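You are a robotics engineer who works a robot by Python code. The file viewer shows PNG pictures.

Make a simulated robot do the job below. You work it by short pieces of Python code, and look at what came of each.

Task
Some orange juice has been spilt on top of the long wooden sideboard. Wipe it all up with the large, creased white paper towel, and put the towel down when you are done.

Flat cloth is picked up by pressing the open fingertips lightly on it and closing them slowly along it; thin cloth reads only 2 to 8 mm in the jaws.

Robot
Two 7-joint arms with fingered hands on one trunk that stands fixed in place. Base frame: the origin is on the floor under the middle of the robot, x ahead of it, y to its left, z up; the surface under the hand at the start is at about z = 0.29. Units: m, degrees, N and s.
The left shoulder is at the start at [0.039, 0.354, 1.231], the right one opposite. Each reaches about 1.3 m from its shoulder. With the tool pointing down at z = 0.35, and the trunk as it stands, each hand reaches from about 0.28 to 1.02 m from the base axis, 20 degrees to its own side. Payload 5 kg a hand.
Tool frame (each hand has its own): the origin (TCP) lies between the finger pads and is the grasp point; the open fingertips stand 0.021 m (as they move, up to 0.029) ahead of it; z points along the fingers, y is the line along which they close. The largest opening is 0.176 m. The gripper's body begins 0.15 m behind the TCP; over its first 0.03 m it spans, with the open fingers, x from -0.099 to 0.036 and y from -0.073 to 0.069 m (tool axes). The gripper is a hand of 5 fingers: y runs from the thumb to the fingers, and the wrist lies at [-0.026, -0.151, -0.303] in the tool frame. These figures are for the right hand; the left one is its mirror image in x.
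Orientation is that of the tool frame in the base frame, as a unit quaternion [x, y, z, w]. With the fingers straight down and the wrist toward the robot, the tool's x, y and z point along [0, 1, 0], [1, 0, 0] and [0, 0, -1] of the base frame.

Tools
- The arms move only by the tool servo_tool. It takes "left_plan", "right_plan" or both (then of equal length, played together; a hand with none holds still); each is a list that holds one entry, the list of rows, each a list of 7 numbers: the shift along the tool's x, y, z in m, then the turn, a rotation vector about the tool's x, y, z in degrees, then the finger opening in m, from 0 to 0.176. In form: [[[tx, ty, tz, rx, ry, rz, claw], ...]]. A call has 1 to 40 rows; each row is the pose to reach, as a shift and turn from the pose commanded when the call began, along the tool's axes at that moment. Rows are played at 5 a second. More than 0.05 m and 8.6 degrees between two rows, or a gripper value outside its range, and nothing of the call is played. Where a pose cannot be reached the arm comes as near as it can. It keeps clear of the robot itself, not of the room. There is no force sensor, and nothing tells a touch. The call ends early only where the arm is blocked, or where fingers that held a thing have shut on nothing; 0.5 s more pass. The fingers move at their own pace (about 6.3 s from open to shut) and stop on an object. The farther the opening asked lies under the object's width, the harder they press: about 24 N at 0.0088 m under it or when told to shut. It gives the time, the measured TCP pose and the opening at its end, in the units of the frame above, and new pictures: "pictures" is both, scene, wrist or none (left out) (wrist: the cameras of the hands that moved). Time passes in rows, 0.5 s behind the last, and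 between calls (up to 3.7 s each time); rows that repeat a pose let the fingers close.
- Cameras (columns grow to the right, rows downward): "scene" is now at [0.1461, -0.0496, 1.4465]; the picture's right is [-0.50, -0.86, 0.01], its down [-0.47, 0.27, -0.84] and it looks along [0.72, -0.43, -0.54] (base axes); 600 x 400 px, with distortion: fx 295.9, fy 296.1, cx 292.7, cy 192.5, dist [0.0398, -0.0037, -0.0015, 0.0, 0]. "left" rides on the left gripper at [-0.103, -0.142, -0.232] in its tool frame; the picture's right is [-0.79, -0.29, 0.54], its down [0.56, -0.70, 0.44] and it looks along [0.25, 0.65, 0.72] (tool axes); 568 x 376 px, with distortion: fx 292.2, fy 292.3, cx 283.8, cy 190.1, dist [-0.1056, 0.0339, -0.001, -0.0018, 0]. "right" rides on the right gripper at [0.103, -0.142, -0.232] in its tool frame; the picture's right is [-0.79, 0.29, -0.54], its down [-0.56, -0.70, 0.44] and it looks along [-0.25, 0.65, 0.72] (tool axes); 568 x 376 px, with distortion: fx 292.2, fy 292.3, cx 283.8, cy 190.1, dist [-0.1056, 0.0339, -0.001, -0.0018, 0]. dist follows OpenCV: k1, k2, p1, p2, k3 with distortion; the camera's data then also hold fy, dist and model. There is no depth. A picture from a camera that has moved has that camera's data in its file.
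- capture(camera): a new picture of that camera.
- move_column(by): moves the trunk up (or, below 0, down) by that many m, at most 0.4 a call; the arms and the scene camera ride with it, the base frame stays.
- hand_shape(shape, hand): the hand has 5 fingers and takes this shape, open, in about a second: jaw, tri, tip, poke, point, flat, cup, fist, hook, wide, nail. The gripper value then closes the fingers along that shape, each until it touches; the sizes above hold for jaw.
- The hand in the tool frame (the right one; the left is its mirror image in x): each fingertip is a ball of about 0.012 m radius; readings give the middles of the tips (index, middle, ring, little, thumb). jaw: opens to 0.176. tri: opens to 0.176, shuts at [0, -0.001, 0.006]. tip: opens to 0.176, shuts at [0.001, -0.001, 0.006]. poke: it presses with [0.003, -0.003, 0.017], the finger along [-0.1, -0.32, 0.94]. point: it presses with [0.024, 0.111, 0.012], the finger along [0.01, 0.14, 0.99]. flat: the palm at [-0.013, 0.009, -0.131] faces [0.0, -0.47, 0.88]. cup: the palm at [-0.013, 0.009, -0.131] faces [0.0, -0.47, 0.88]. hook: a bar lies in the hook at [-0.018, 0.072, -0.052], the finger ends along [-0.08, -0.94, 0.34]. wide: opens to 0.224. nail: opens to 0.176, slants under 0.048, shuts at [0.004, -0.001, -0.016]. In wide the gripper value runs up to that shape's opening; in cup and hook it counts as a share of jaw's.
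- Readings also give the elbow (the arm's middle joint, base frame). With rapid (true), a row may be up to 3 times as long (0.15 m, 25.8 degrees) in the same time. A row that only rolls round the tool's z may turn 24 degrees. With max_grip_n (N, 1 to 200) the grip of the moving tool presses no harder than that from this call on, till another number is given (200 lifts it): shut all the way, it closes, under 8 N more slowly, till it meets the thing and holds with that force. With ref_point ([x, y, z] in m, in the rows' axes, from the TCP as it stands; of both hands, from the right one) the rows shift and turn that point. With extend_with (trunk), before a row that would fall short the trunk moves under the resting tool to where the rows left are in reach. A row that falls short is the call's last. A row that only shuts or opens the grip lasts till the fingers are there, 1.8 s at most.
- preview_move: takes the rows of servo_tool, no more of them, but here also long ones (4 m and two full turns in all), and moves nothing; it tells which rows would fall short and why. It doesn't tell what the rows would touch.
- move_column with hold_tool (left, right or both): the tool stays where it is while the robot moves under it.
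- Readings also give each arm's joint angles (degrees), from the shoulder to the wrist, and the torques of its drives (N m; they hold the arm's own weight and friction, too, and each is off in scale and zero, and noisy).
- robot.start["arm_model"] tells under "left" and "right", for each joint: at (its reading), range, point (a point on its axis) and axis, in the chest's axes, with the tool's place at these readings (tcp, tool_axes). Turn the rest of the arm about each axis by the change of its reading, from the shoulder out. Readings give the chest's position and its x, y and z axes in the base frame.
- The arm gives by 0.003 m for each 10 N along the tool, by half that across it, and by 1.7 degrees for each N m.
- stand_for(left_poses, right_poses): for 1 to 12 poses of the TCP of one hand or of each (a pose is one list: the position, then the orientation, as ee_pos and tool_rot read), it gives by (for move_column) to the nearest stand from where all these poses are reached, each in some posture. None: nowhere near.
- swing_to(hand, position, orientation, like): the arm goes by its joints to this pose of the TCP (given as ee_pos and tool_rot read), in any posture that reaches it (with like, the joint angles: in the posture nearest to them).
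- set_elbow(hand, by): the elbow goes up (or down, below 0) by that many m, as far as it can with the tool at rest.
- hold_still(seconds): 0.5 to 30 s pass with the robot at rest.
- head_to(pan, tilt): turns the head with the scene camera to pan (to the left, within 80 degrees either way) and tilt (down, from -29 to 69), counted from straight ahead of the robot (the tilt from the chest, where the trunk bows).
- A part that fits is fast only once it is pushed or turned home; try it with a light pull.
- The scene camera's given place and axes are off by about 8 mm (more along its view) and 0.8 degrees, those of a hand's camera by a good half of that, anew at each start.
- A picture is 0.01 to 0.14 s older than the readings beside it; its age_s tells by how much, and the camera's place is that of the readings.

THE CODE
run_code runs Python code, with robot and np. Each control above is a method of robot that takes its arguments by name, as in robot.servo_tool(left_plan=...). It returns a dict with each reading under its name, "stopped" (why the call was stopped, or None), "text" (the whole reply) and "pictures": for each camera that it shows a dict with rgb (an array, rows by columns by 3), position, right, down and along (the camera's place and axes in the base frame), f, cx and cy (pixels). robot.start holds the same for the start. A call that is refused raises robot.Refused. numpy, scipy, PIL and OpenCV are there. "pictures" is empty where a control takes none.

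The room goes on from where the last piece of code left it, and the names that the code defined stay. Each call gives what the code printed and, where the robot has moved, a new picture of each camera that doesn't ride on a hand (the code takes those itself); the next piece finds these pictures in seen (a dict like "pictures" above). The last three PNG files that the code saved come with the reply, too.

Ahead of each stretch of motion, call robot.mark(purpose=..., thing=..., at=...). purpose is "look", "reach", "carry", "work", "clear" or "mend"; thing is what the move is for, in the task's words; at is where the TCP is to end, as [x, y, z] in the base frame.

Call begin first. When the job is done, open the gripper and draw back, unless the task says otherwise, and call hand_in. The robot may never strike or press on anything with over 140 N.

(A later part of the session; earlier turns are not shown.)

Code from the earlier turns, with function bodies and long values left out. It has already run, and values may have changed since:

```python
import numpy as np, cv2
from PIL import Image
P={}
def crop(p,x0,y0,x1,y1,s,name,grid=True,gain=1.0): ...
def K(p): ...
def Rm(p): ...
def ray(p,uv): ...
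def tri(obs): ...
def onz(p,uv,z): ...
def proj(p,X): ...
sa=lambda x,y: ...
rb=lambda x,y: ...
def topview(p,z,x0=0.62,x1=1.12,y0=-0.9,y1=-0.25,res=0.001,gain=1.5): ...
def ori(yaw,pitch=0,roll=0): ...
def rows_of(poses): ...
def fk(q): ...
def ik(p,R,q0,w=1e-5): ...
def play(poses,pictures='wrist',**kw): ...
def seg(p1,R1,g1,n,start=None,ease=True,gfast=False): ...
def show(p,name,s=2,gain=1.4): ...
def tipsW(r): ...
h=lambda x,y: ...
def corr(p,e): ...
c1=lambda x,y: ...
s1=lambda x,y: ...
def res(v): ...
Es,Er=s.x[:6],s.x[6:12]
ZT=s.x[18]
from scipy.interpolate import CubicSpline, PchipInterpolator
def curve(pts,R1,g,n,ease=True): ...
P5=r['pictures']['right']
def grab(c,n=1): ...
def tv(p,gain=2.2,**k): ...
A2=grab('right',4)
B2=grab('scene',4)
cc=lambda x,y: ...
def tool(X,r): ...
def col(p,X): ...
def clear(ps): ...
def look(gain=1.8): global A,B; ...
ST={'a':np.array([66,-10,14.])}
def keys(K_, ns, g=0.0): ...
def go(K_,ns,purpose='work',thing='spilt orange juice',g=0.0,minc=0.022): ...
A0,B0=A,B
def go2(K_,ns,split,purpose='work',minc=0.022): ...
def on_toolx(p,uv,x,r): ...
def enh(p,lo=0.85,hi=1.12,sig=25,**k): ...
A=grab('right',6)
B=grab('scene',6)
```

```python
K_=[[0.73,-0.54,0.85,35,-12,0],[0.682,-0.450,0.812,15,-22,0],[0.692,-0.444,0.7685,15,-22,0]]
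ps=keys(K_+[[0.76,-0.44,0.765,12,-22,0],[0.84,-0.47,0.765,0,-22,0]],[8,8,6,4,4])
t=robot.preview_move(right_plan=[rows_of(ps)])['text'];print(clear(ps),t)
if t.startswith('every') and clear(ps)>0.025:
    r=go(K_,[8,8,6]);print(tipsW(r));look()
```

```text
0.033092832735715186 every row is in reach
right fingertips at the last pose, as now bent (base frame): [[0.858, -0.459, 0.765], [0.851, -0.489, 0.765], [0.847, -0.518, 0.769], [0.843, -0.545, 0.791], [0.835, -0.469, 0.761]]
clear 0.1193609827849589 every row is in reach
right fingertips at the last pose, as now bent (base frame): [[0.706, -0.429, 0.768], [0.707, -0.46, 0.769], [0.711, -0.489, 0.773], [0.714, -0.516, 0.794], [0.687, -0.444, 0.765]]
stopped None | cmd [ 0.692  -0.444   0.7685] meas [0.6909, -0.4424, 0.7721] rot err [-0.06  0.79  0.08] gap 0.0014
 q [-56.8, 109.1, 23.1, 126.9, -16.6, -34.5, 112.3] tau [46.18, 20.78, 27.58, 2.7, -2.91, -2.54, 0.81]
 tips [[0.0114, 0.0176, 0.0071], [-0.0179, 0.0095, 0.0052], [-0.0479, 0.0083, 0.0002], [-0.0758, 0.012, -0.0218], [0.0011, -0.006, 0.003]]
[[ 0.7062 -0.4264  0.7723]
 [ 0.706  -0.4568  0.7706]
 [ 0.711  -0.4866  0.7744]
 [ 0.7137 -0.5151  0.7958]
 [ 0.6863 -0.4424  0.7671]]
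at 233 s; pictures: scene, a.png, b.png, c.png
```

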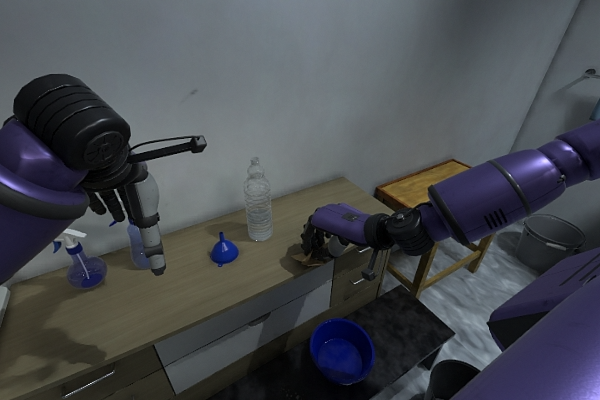

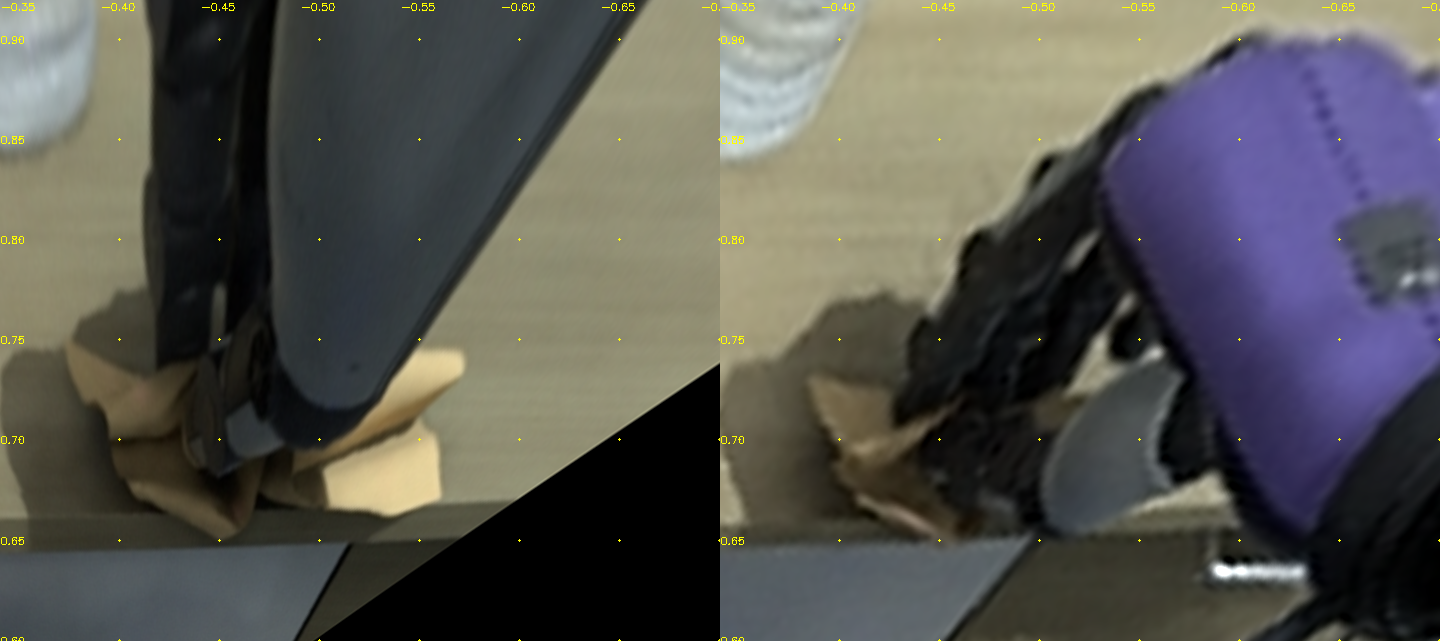

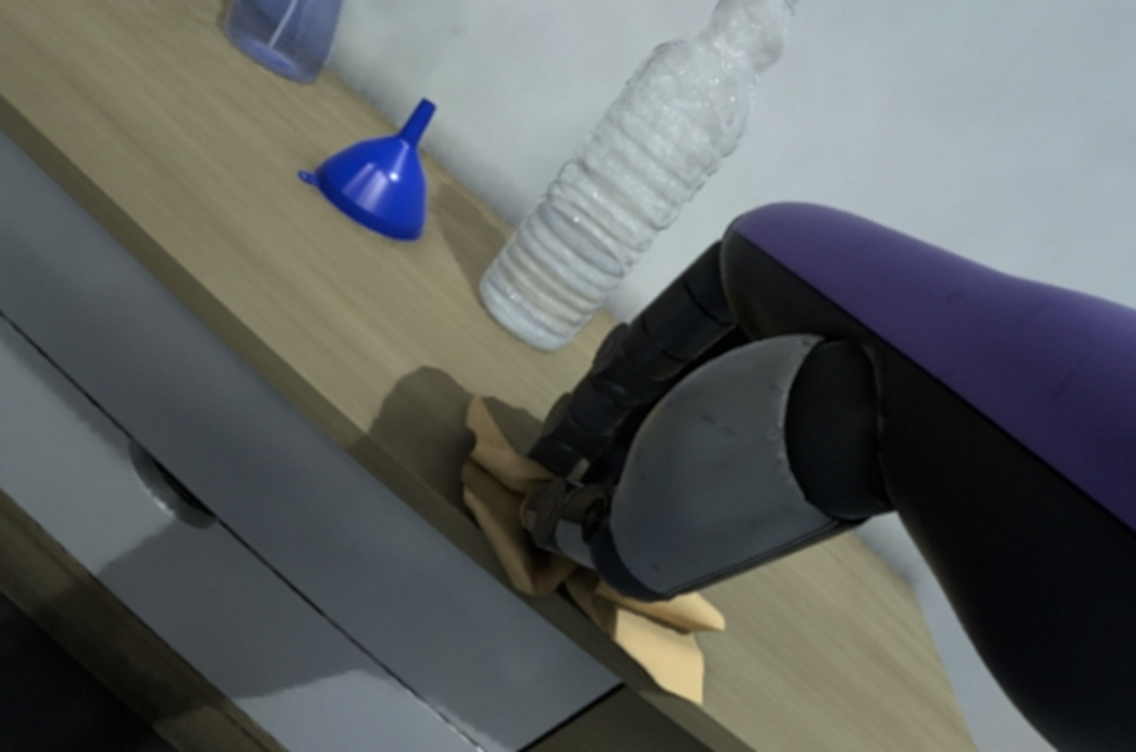

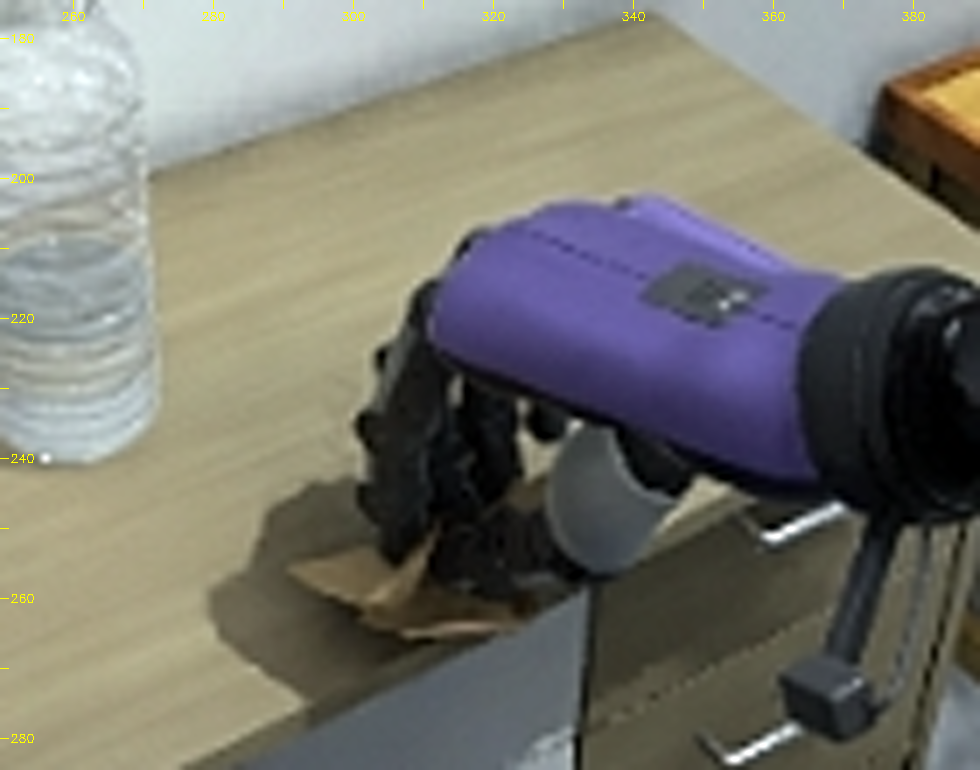

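```python
fy=PchipInterpolator([0.692,0.712,0.732,0.752,0.780,0.810,0.840,0.852],[-0.444,-0.451,-0.470,-0.463,-0.454,-0.464,-0.474,-0.477])
N=80;ps=[]
for i in range(1,N+1):
    t=i/N;x=0.692+0.158*t
    ps.append((np.array([x,float(fy(x))+0.013*np.sin(2*np.pi*i/10),0.768]),ori(15-13*t,-22,0),0.0))
t=robot.preview_move(right_plan=[rows_of(ps[1::2])])['text'];print(clear(ps),t);assert t.startswith('every') and clear(ps)>0.022
robot.mark(purpose='work',thing='spilt orange juice',at=list(map(float,ps[-1][0])))
r=play(ps[:40],pictures='none');assert not r['stopped']
r=play(ps[40:],pictures='none');ST['a']=np.array([2.,-22,0])
look();Image.fromarray(np.hstack([enh(A),enh(B)])).save('c.png')
```

```text
0.029009947994703245 every row is in reach
right fingertips at the last pose, as now bent (base frame): [[0.868, -0.465, 0.768], [0.861, -0.495, 0.768], [0.859, -0.524, 0.772], [0.855, -0.552, 0.794], [0.845, -0.476, 0.764]]
stopped None | cmd [ 0.771  -0.4555  0.768 ] meas [0.7714, -0.4561, 0.7725] rot err [-0.02  0.45 -0.17] gap 0.0014
 q [-57.7, 121.8, 22.5, 119.2, -13.6, -39.2, 124.7] tau [50.18, 19.76, 25.64, -0.24, -2.09, -2.43, 0.72]
 tips [[0.0114, 0.0176, 0.0071], [-0.0179, 0.0095, 0.0052], [-0.0479, 0.0083, 0.0002], [-0.0758, 0.012, -0.0218], [0.0011, -0.006, 0.003]]
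stopped None | cmd [ 0.85   -0.4765  0.768 ] meas [0.85, -0.4774, 0.7717] rot err [-0.02  0.42  0.1 ] gap 0.0014
 q [-61.4, 128.4, 26.6, 110.0, -5.8, -39.6, 127.4] tau [61.52, 15.64, 28.42, -5.03, -2.42, -2.8, 1.16]
 tips [[0.0114, 0.0176, 0.0071], [-0.0179, 0.0095, 0.0052], [-0.0479, 0.0083, 0.0002], [-0.0758, 0.012, -0.0218], [0.0011, -0.006, 0.003]]
at 251 s; pictures: scene, a.png, b.png, c.png
```

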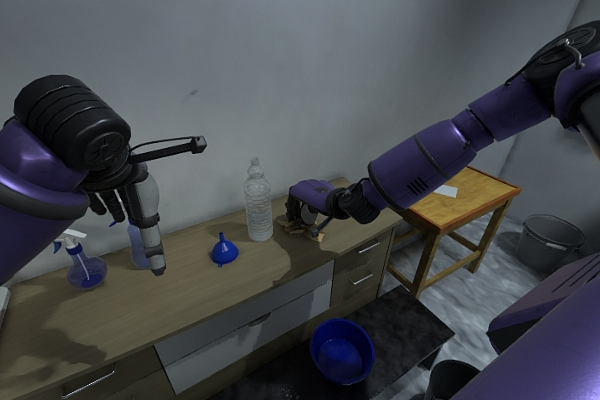

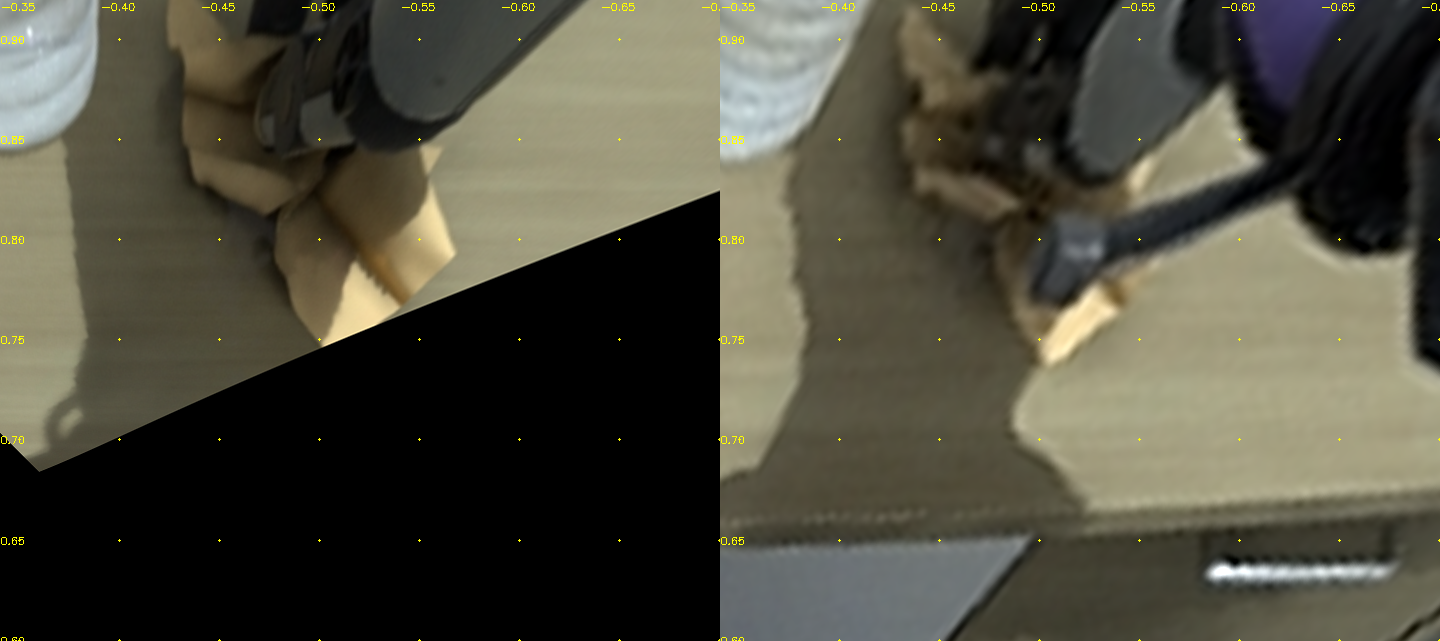

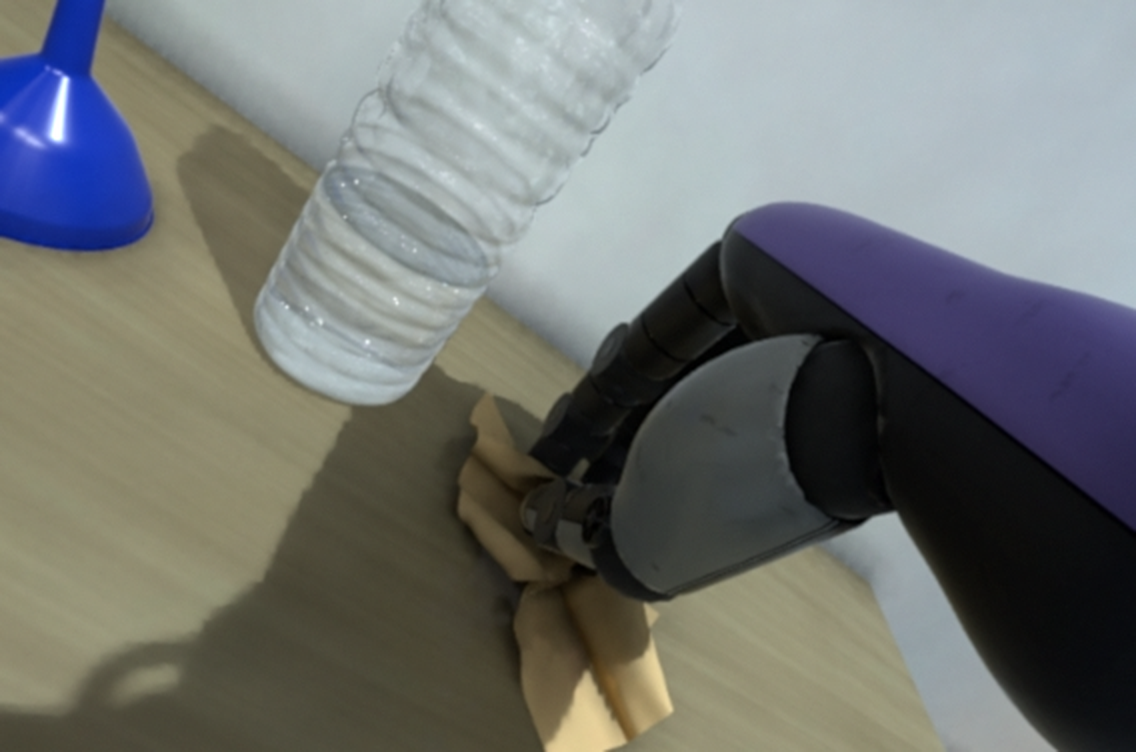

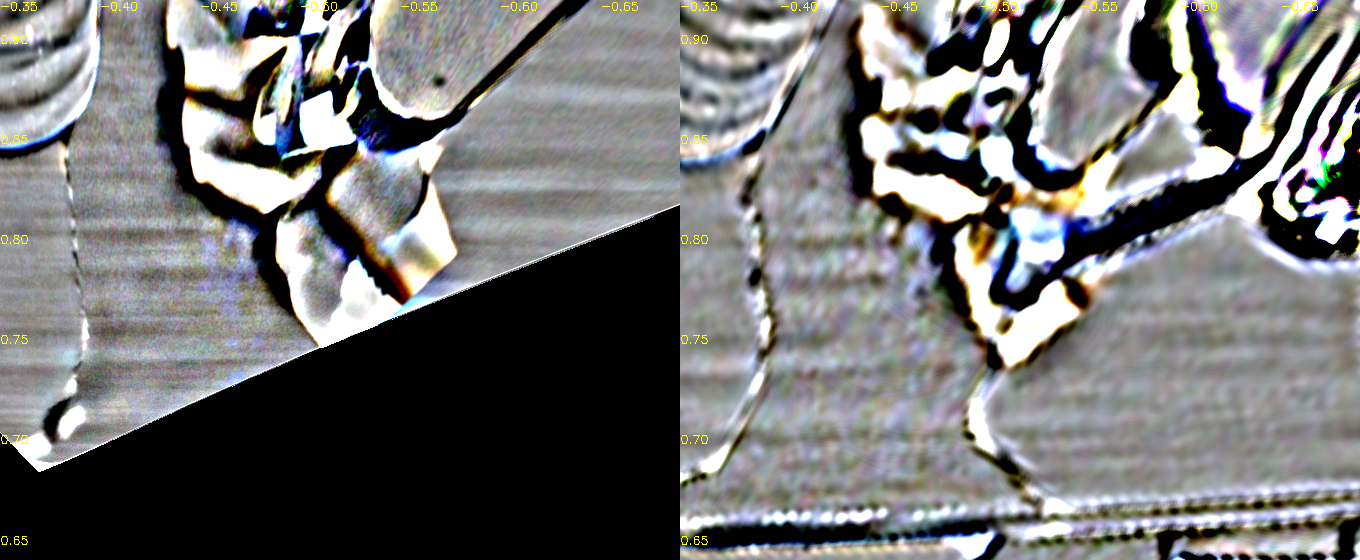

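```python
r=go([[0.845,-0.505,0.828,8,-17,0],[0.835,-0.60,0.852,38,-7,-1],[0.83,-0.665,0.835,60,-2,-2]],[6,7,7],purpose='carry',thing='large, creased white paper towel')
A4=A;look();A=grab('right',6);B=grab('scene',6)
Image.fromarray(np.hstack([enh(A4),enh(A)])).save('c.png')
```

```text
clear 0.04662310949570317 every row is in reach
right fingertips at the last pose, as now bent (base frame): [[0.829, -0.645, 0.828], [0.851, -0.666, 0.832], [0.875, -0.682, 0.838], [0.9, -0.693, 0.861], [0.826, -0.67, 0.832]]
stopped None | cmd [ 0.83  -0.665  0.835] meas [0.8282, -0.6646, 0.8359] rot err [-0.17  0.09  0.02] gap 0.0014
 q [-60.0, 125.8, 29.5, 65.6, -11.6, 51.6, 89.0] tau [70.86, 21.28, 26.37, -18.08, 5.21, -0.21, 1.11]
 tips [[0.0111, 0.0157, 0.0083], [-0.0179, 0.0095, 0.0052], [-0.0479, 0.0083, 0.0002], [-0.0758, 0.012, -0.0218], [0.0011, -0.006, 0.003]]
at 256 s; pictures: scene, a.png, b.png, c.png
```

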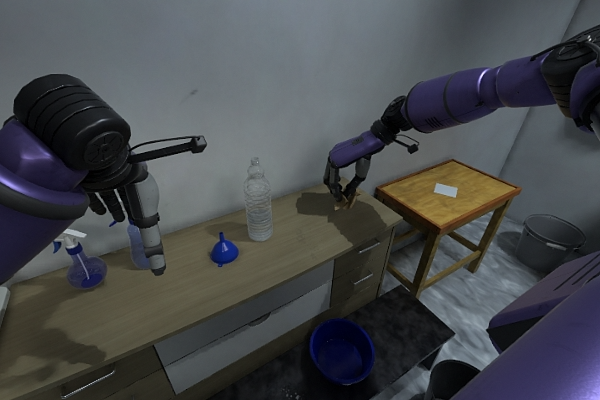

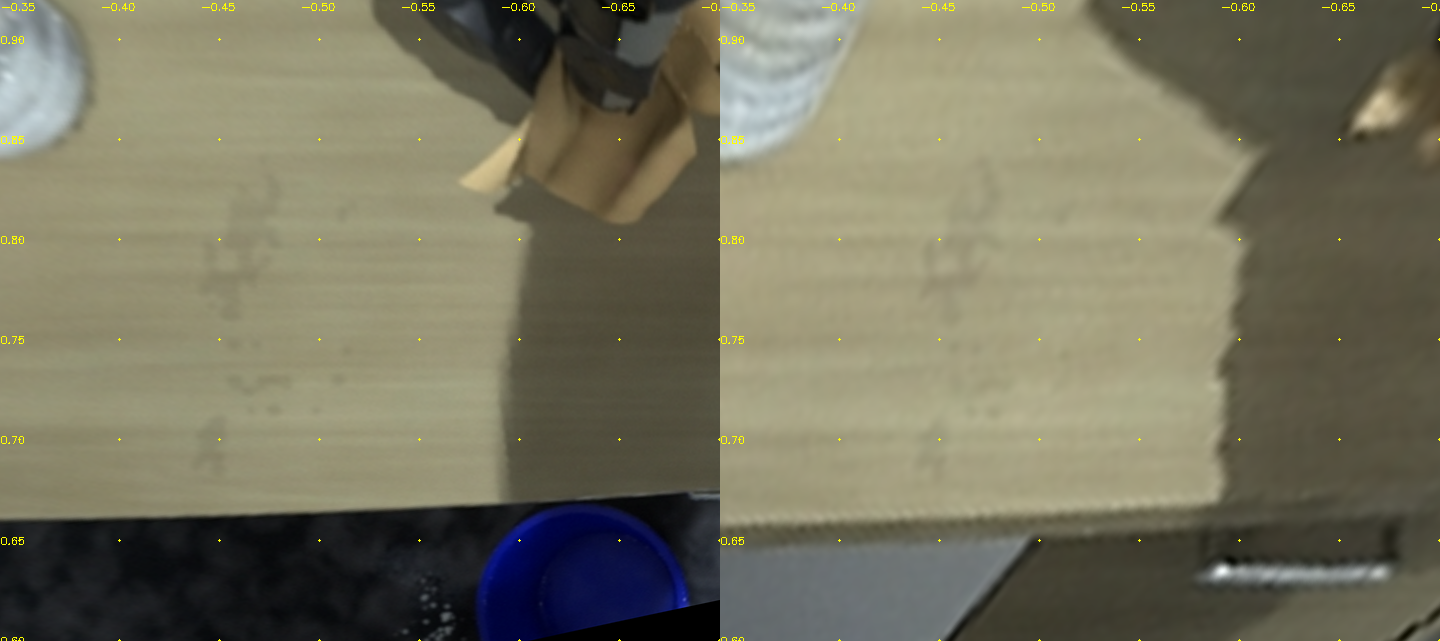

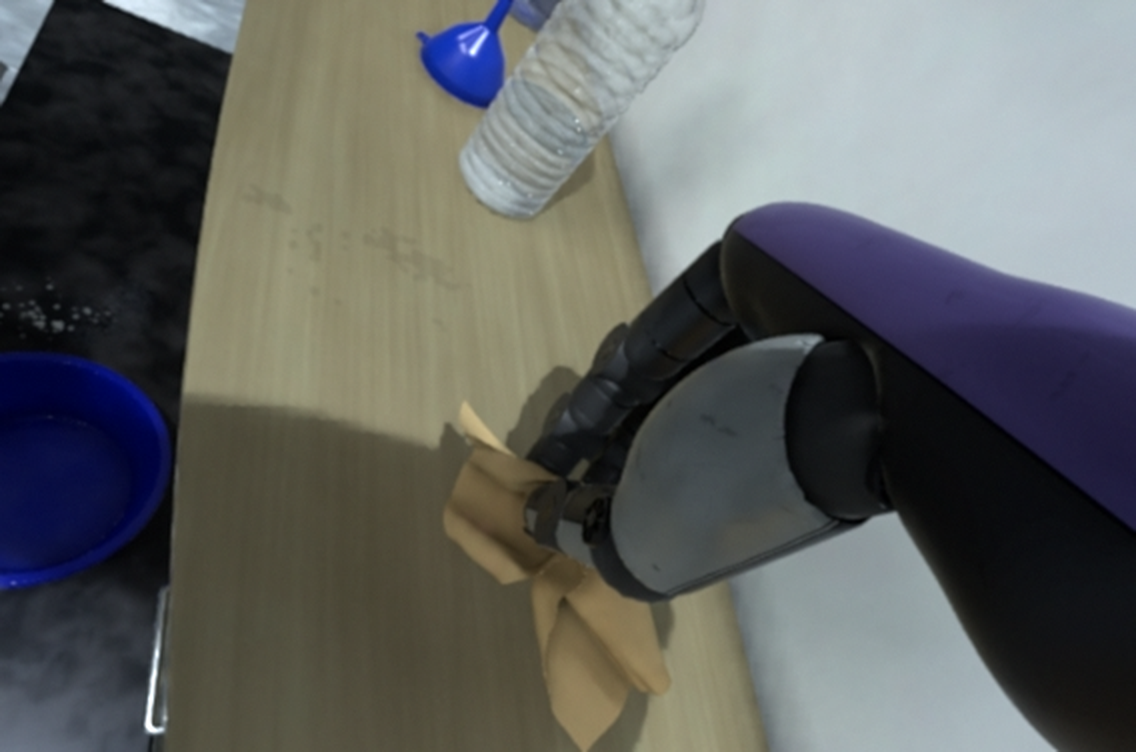

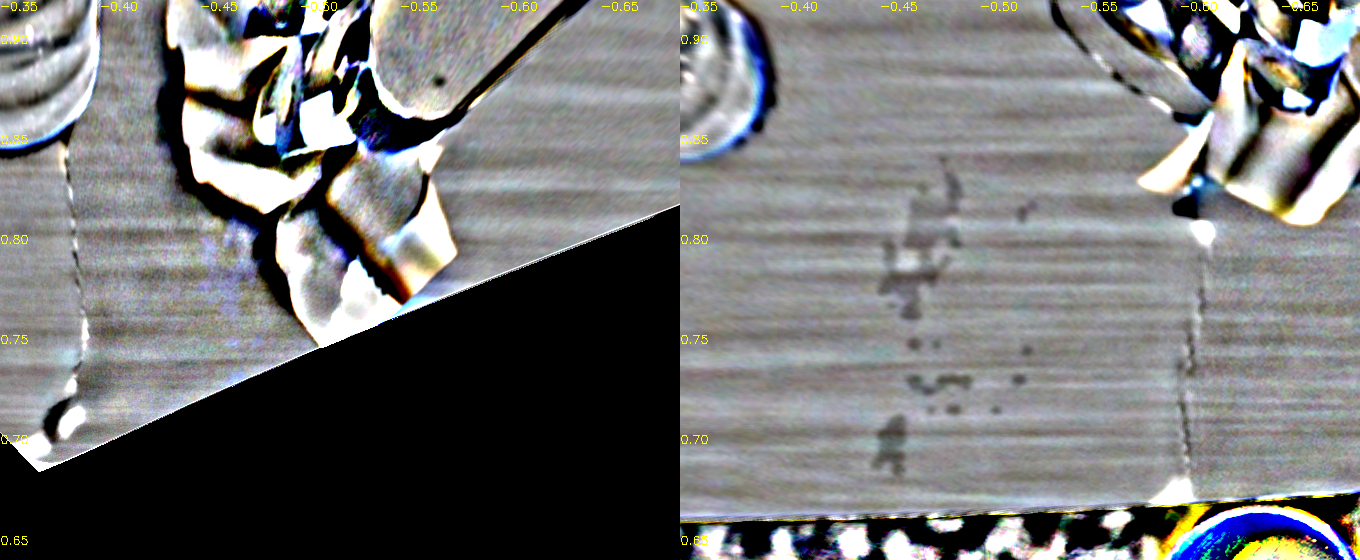

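```python
Rp=ori(60,-2,-2);pp=[0.83,-0.660,0.777]
ps=seg(pp,Rp,0.0,7)
t=robot.preview_move(right_plan=[rows_of(ps)])['text'];print(t);assert t.startswith('every')
robot.mark(purpose='carry',thing='large, creased white paper towel',at=pp)
r=play(ps,pictures='none')
robot.mark(purpose='clear',thing='large, creased white paper towel',at=[0.82,-0.662,0.87])
ps=seg([0.83,-0.660,0.781],Rp,0.07,13)
ps+=seg([0.82,-0.662,0.87],Rp,0.09,8,start=ps[-1])
r=play(ps,pictures='none');ST['a']=np.array([60.,-2,-2])
A=grab('right',2);B=grab('scene',2);show(A,'b.png',gain=1.7);crop(B,270,150,410,260,7,'c.png',gain=1.8)
```

```text
every row is in reach
right fingertips at the last pose, as now bent (base frame): [[0.829, -0.641, 0.77], [0.851, -0.661, 0.774], [0.875, -0.677, 0.78], [0.9, -0.688, 0.803], [0.826, -0.665, 0.774]]
stopped None | cmd [ 0.83  -0.66   0.777] meas [0.8297, -0.6591, 0.778] rot err [-0.28  0.12  0.02] gap 0.0014
 q [-63.5, 129.9, 22.9, 64.0, 0.9, 48.8, 79.7] tau [71.25, 20.22, 23.05, -19.35, 5.0, 0.82, 1.03]
 tips [[0.0111, 0.0157, 0.0083], [-0.0179, 0.0095, 0.0052], [-0.0479, 0.0083, 0.0002], [-0.0758, 0.012, -0.0218], [0.0011, -0.006, 0.003]]
stopped None | cmd [ 0.82  -0.662  0.87 ] meas [0.8195, -0.6626, 0.8699] rot err [-0.17  0.09  0.02] gap 0.0891
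 q [-51.7, 129.3, 17.3, 68.7, -2.1, 51.4, 84.9] tau [69.16, 28.63, 25.6, -20.65, 5.45, 0.34, 0.76]
 tips [[0.0109, 0.0565, 0.0065], [-0.0194, 0.0565, 0.0069], [-0.0478, 0.0576, 0.0006], [-0.0743, 0.0619, -0.021], [-0.0002, -0.059, 0.0053]]
at 265 s; pictures: scene, b.png, c.png
```

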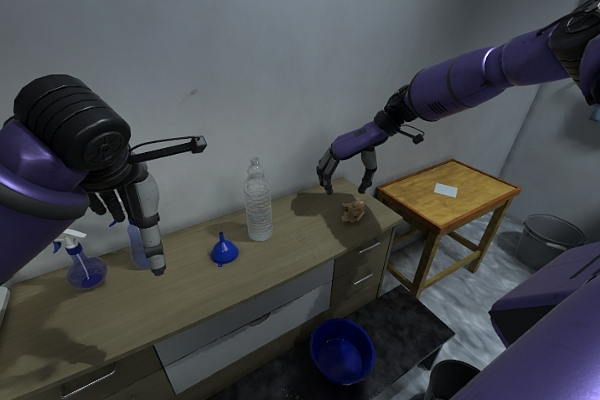

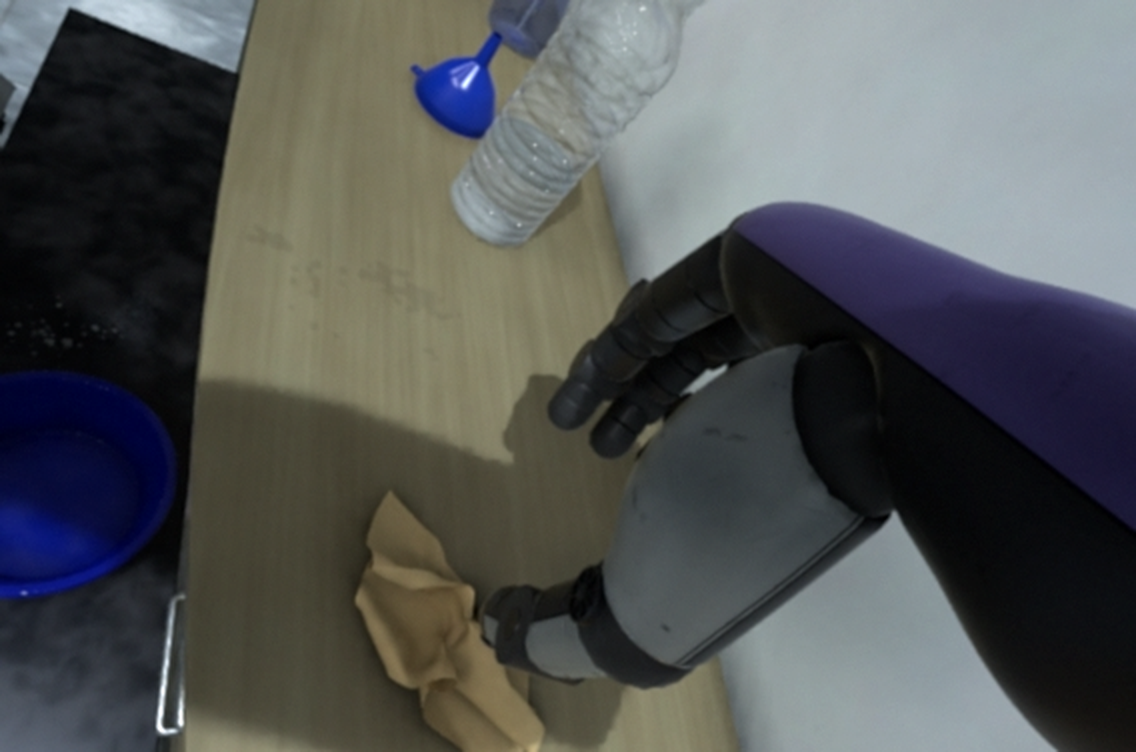

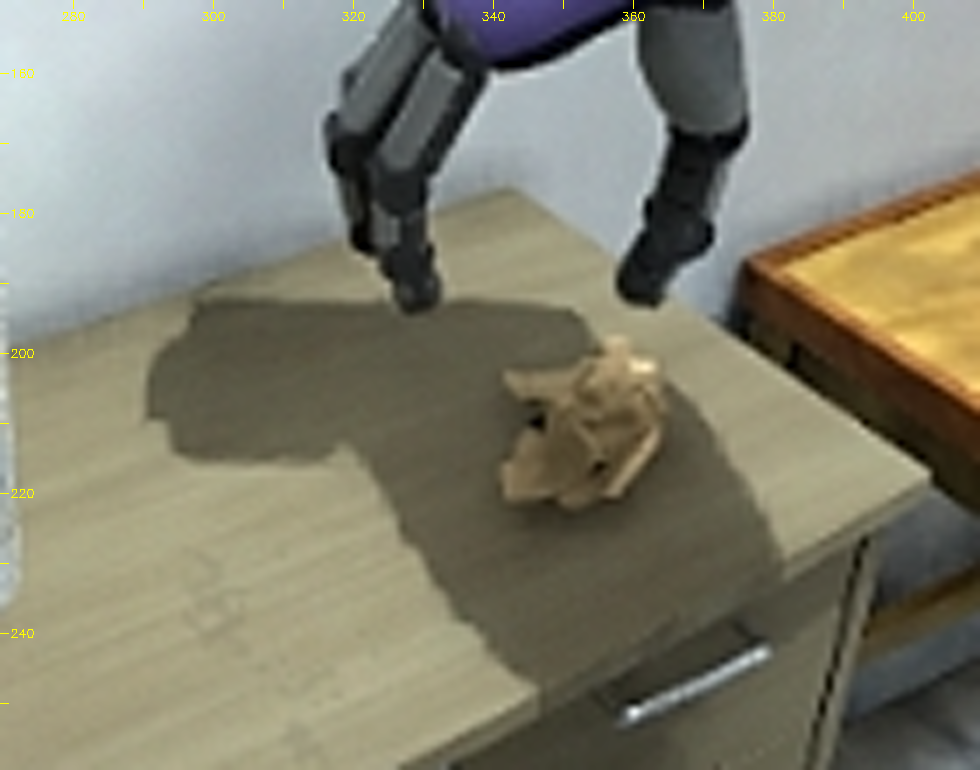

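```python
ps=seg([0.62,-0.71,0.96],ori(40),0.176,15)
t=robot.preview_move(right_plan=[rows_of(ps)])['text'];assert t.startswith('every')
robot.mark(purpose='clear',thing='large, creased white paper towel',at=[0.62,-0.71,0.96])
r=play(ps,pictures='none')
A=grab('right',2);B=grab('scene',3);show(A,'b.png',gain=1.6)
kw=dict(x0=0.6,x1=1.1,y0=-0.9,y1=0.4)
Image.fromarray(np.vstack([topview(corr(P['scene'],Es),ZT,**kw),topview(B,ZT,**kw)])).save('a.png')
show(B,'c.png',gain=1.5)
```

```text
stopped None | cmd [ 0.62 -0.71  0.96] meas [0.6194, -0.7105, 0.9613] rot err [-0.36  0.04 -0.2 ] gap 0.1702
 q [-3.0, 126.0, -23.7, 101.7, -9.1, 36.7, 102.3] tau [44.52, 49.67, 27.89, -19.34, 4.16, -1.06, 1.07]
 tips [[0.0111, 0.0995, 0.0056], [-0.019, 0.0997, 0.0068], [-0.0495, 0.1011, 0.0008], [-0.0747, 0.0972, -0.0318], [0.0002, -0.1018, 0.004]]
at 271 s; pictures: scene, b.png, a.png, c.png
```

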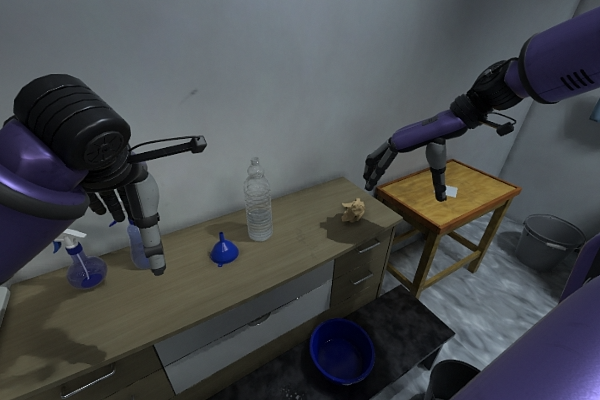

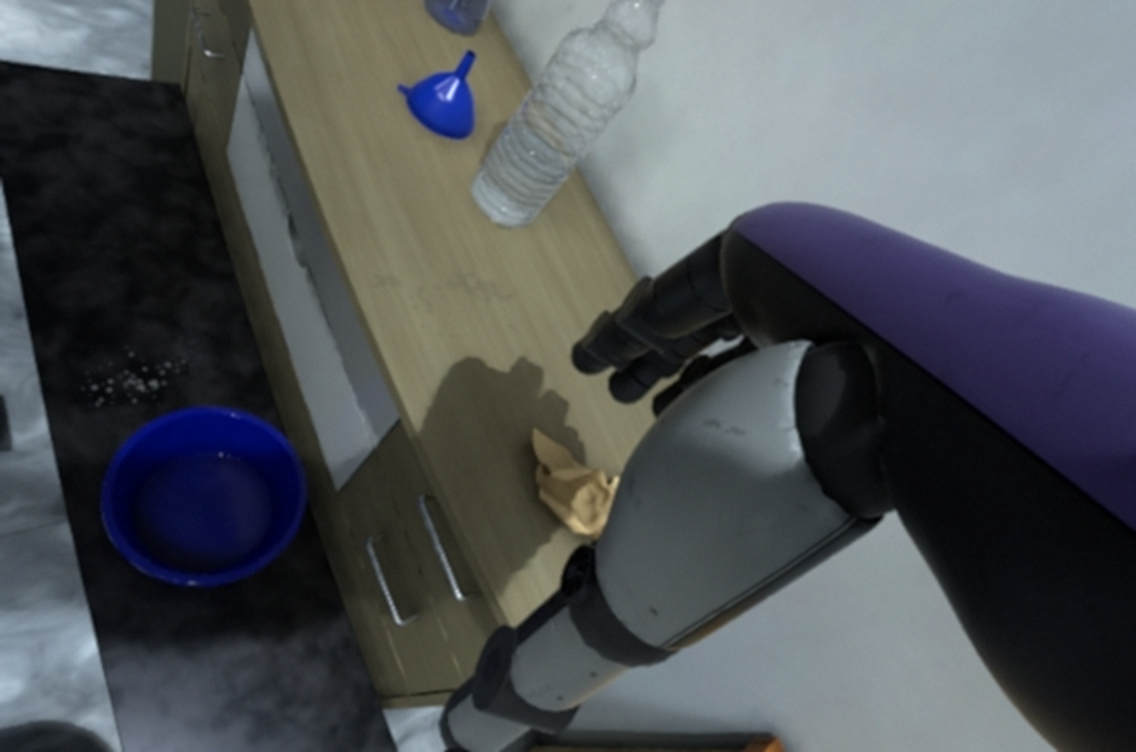

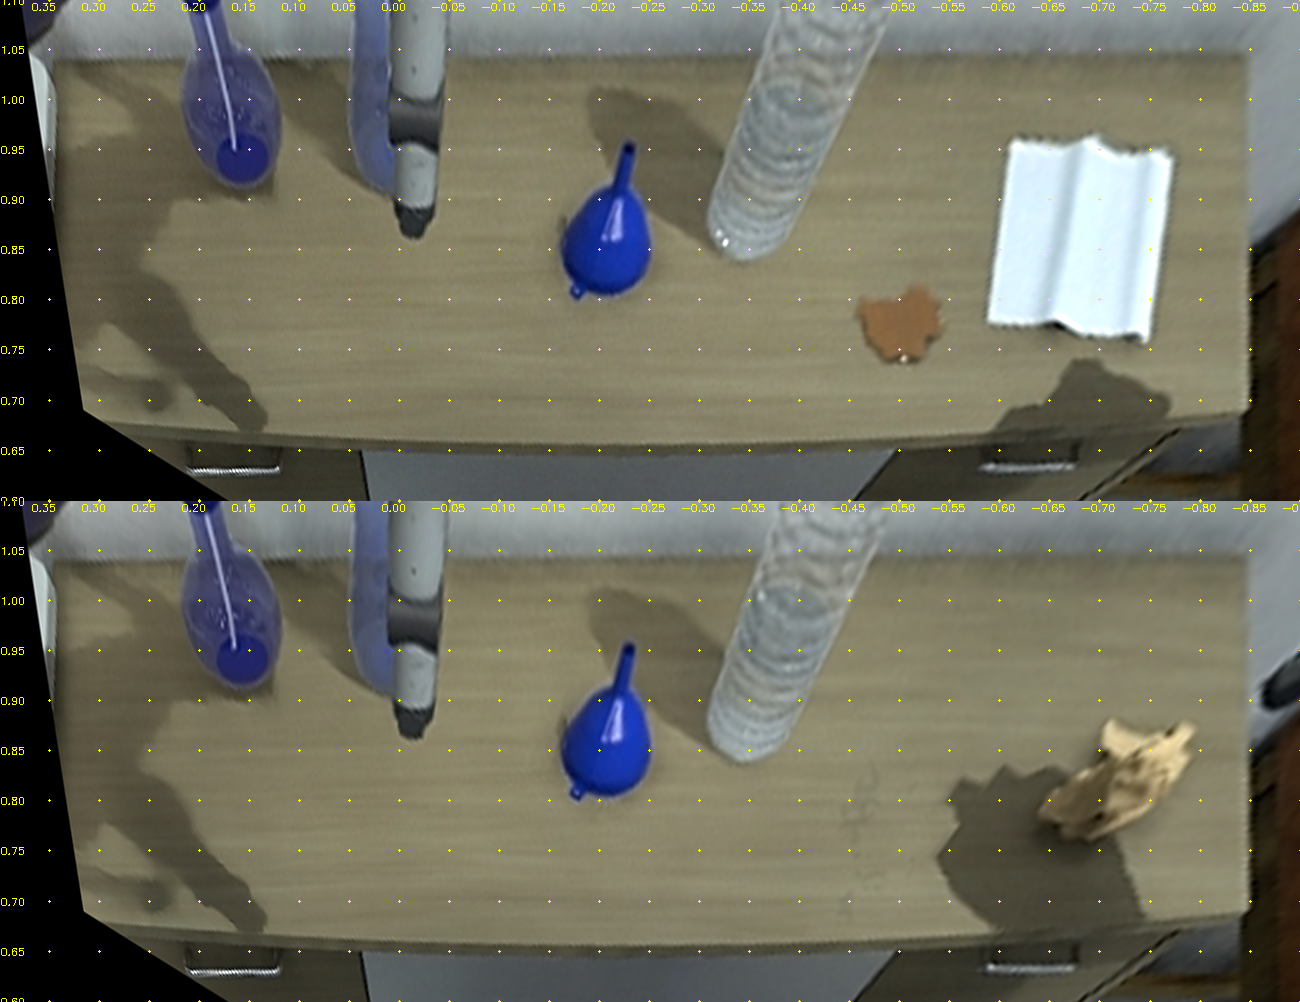

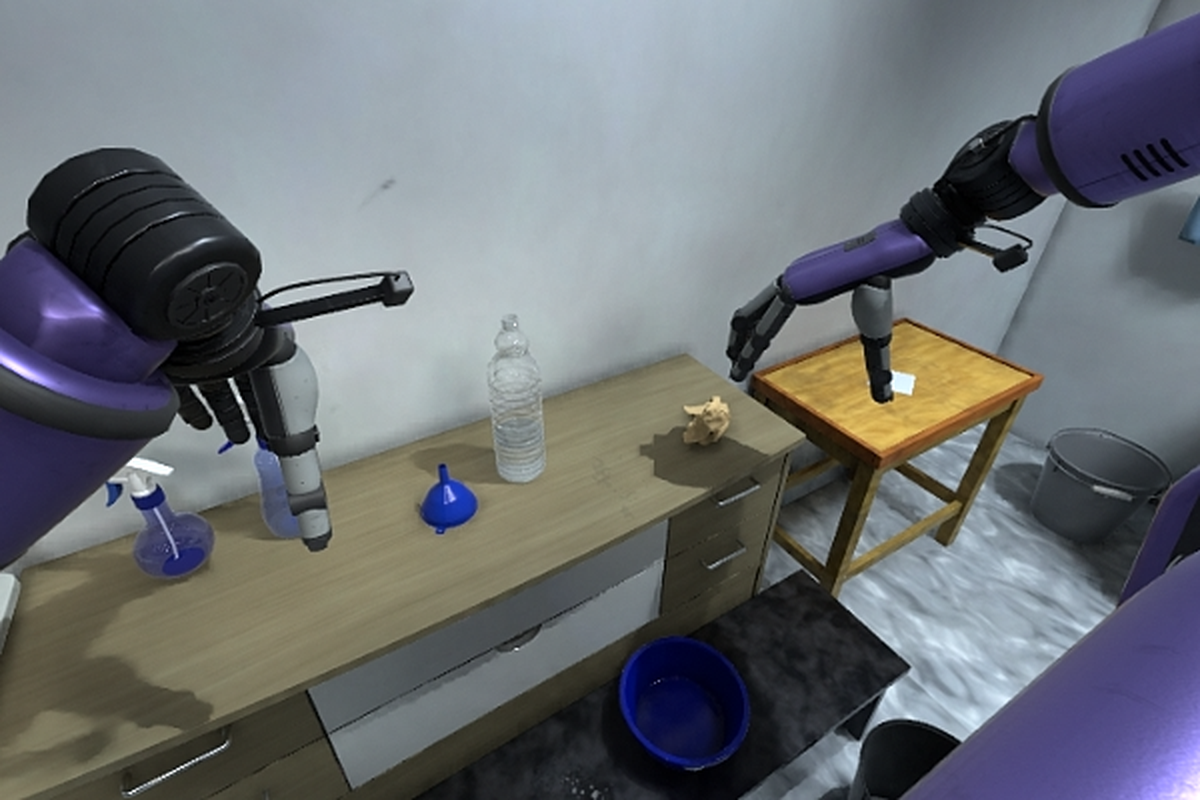

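Request:
hand_in()

```text
Handed in.
```

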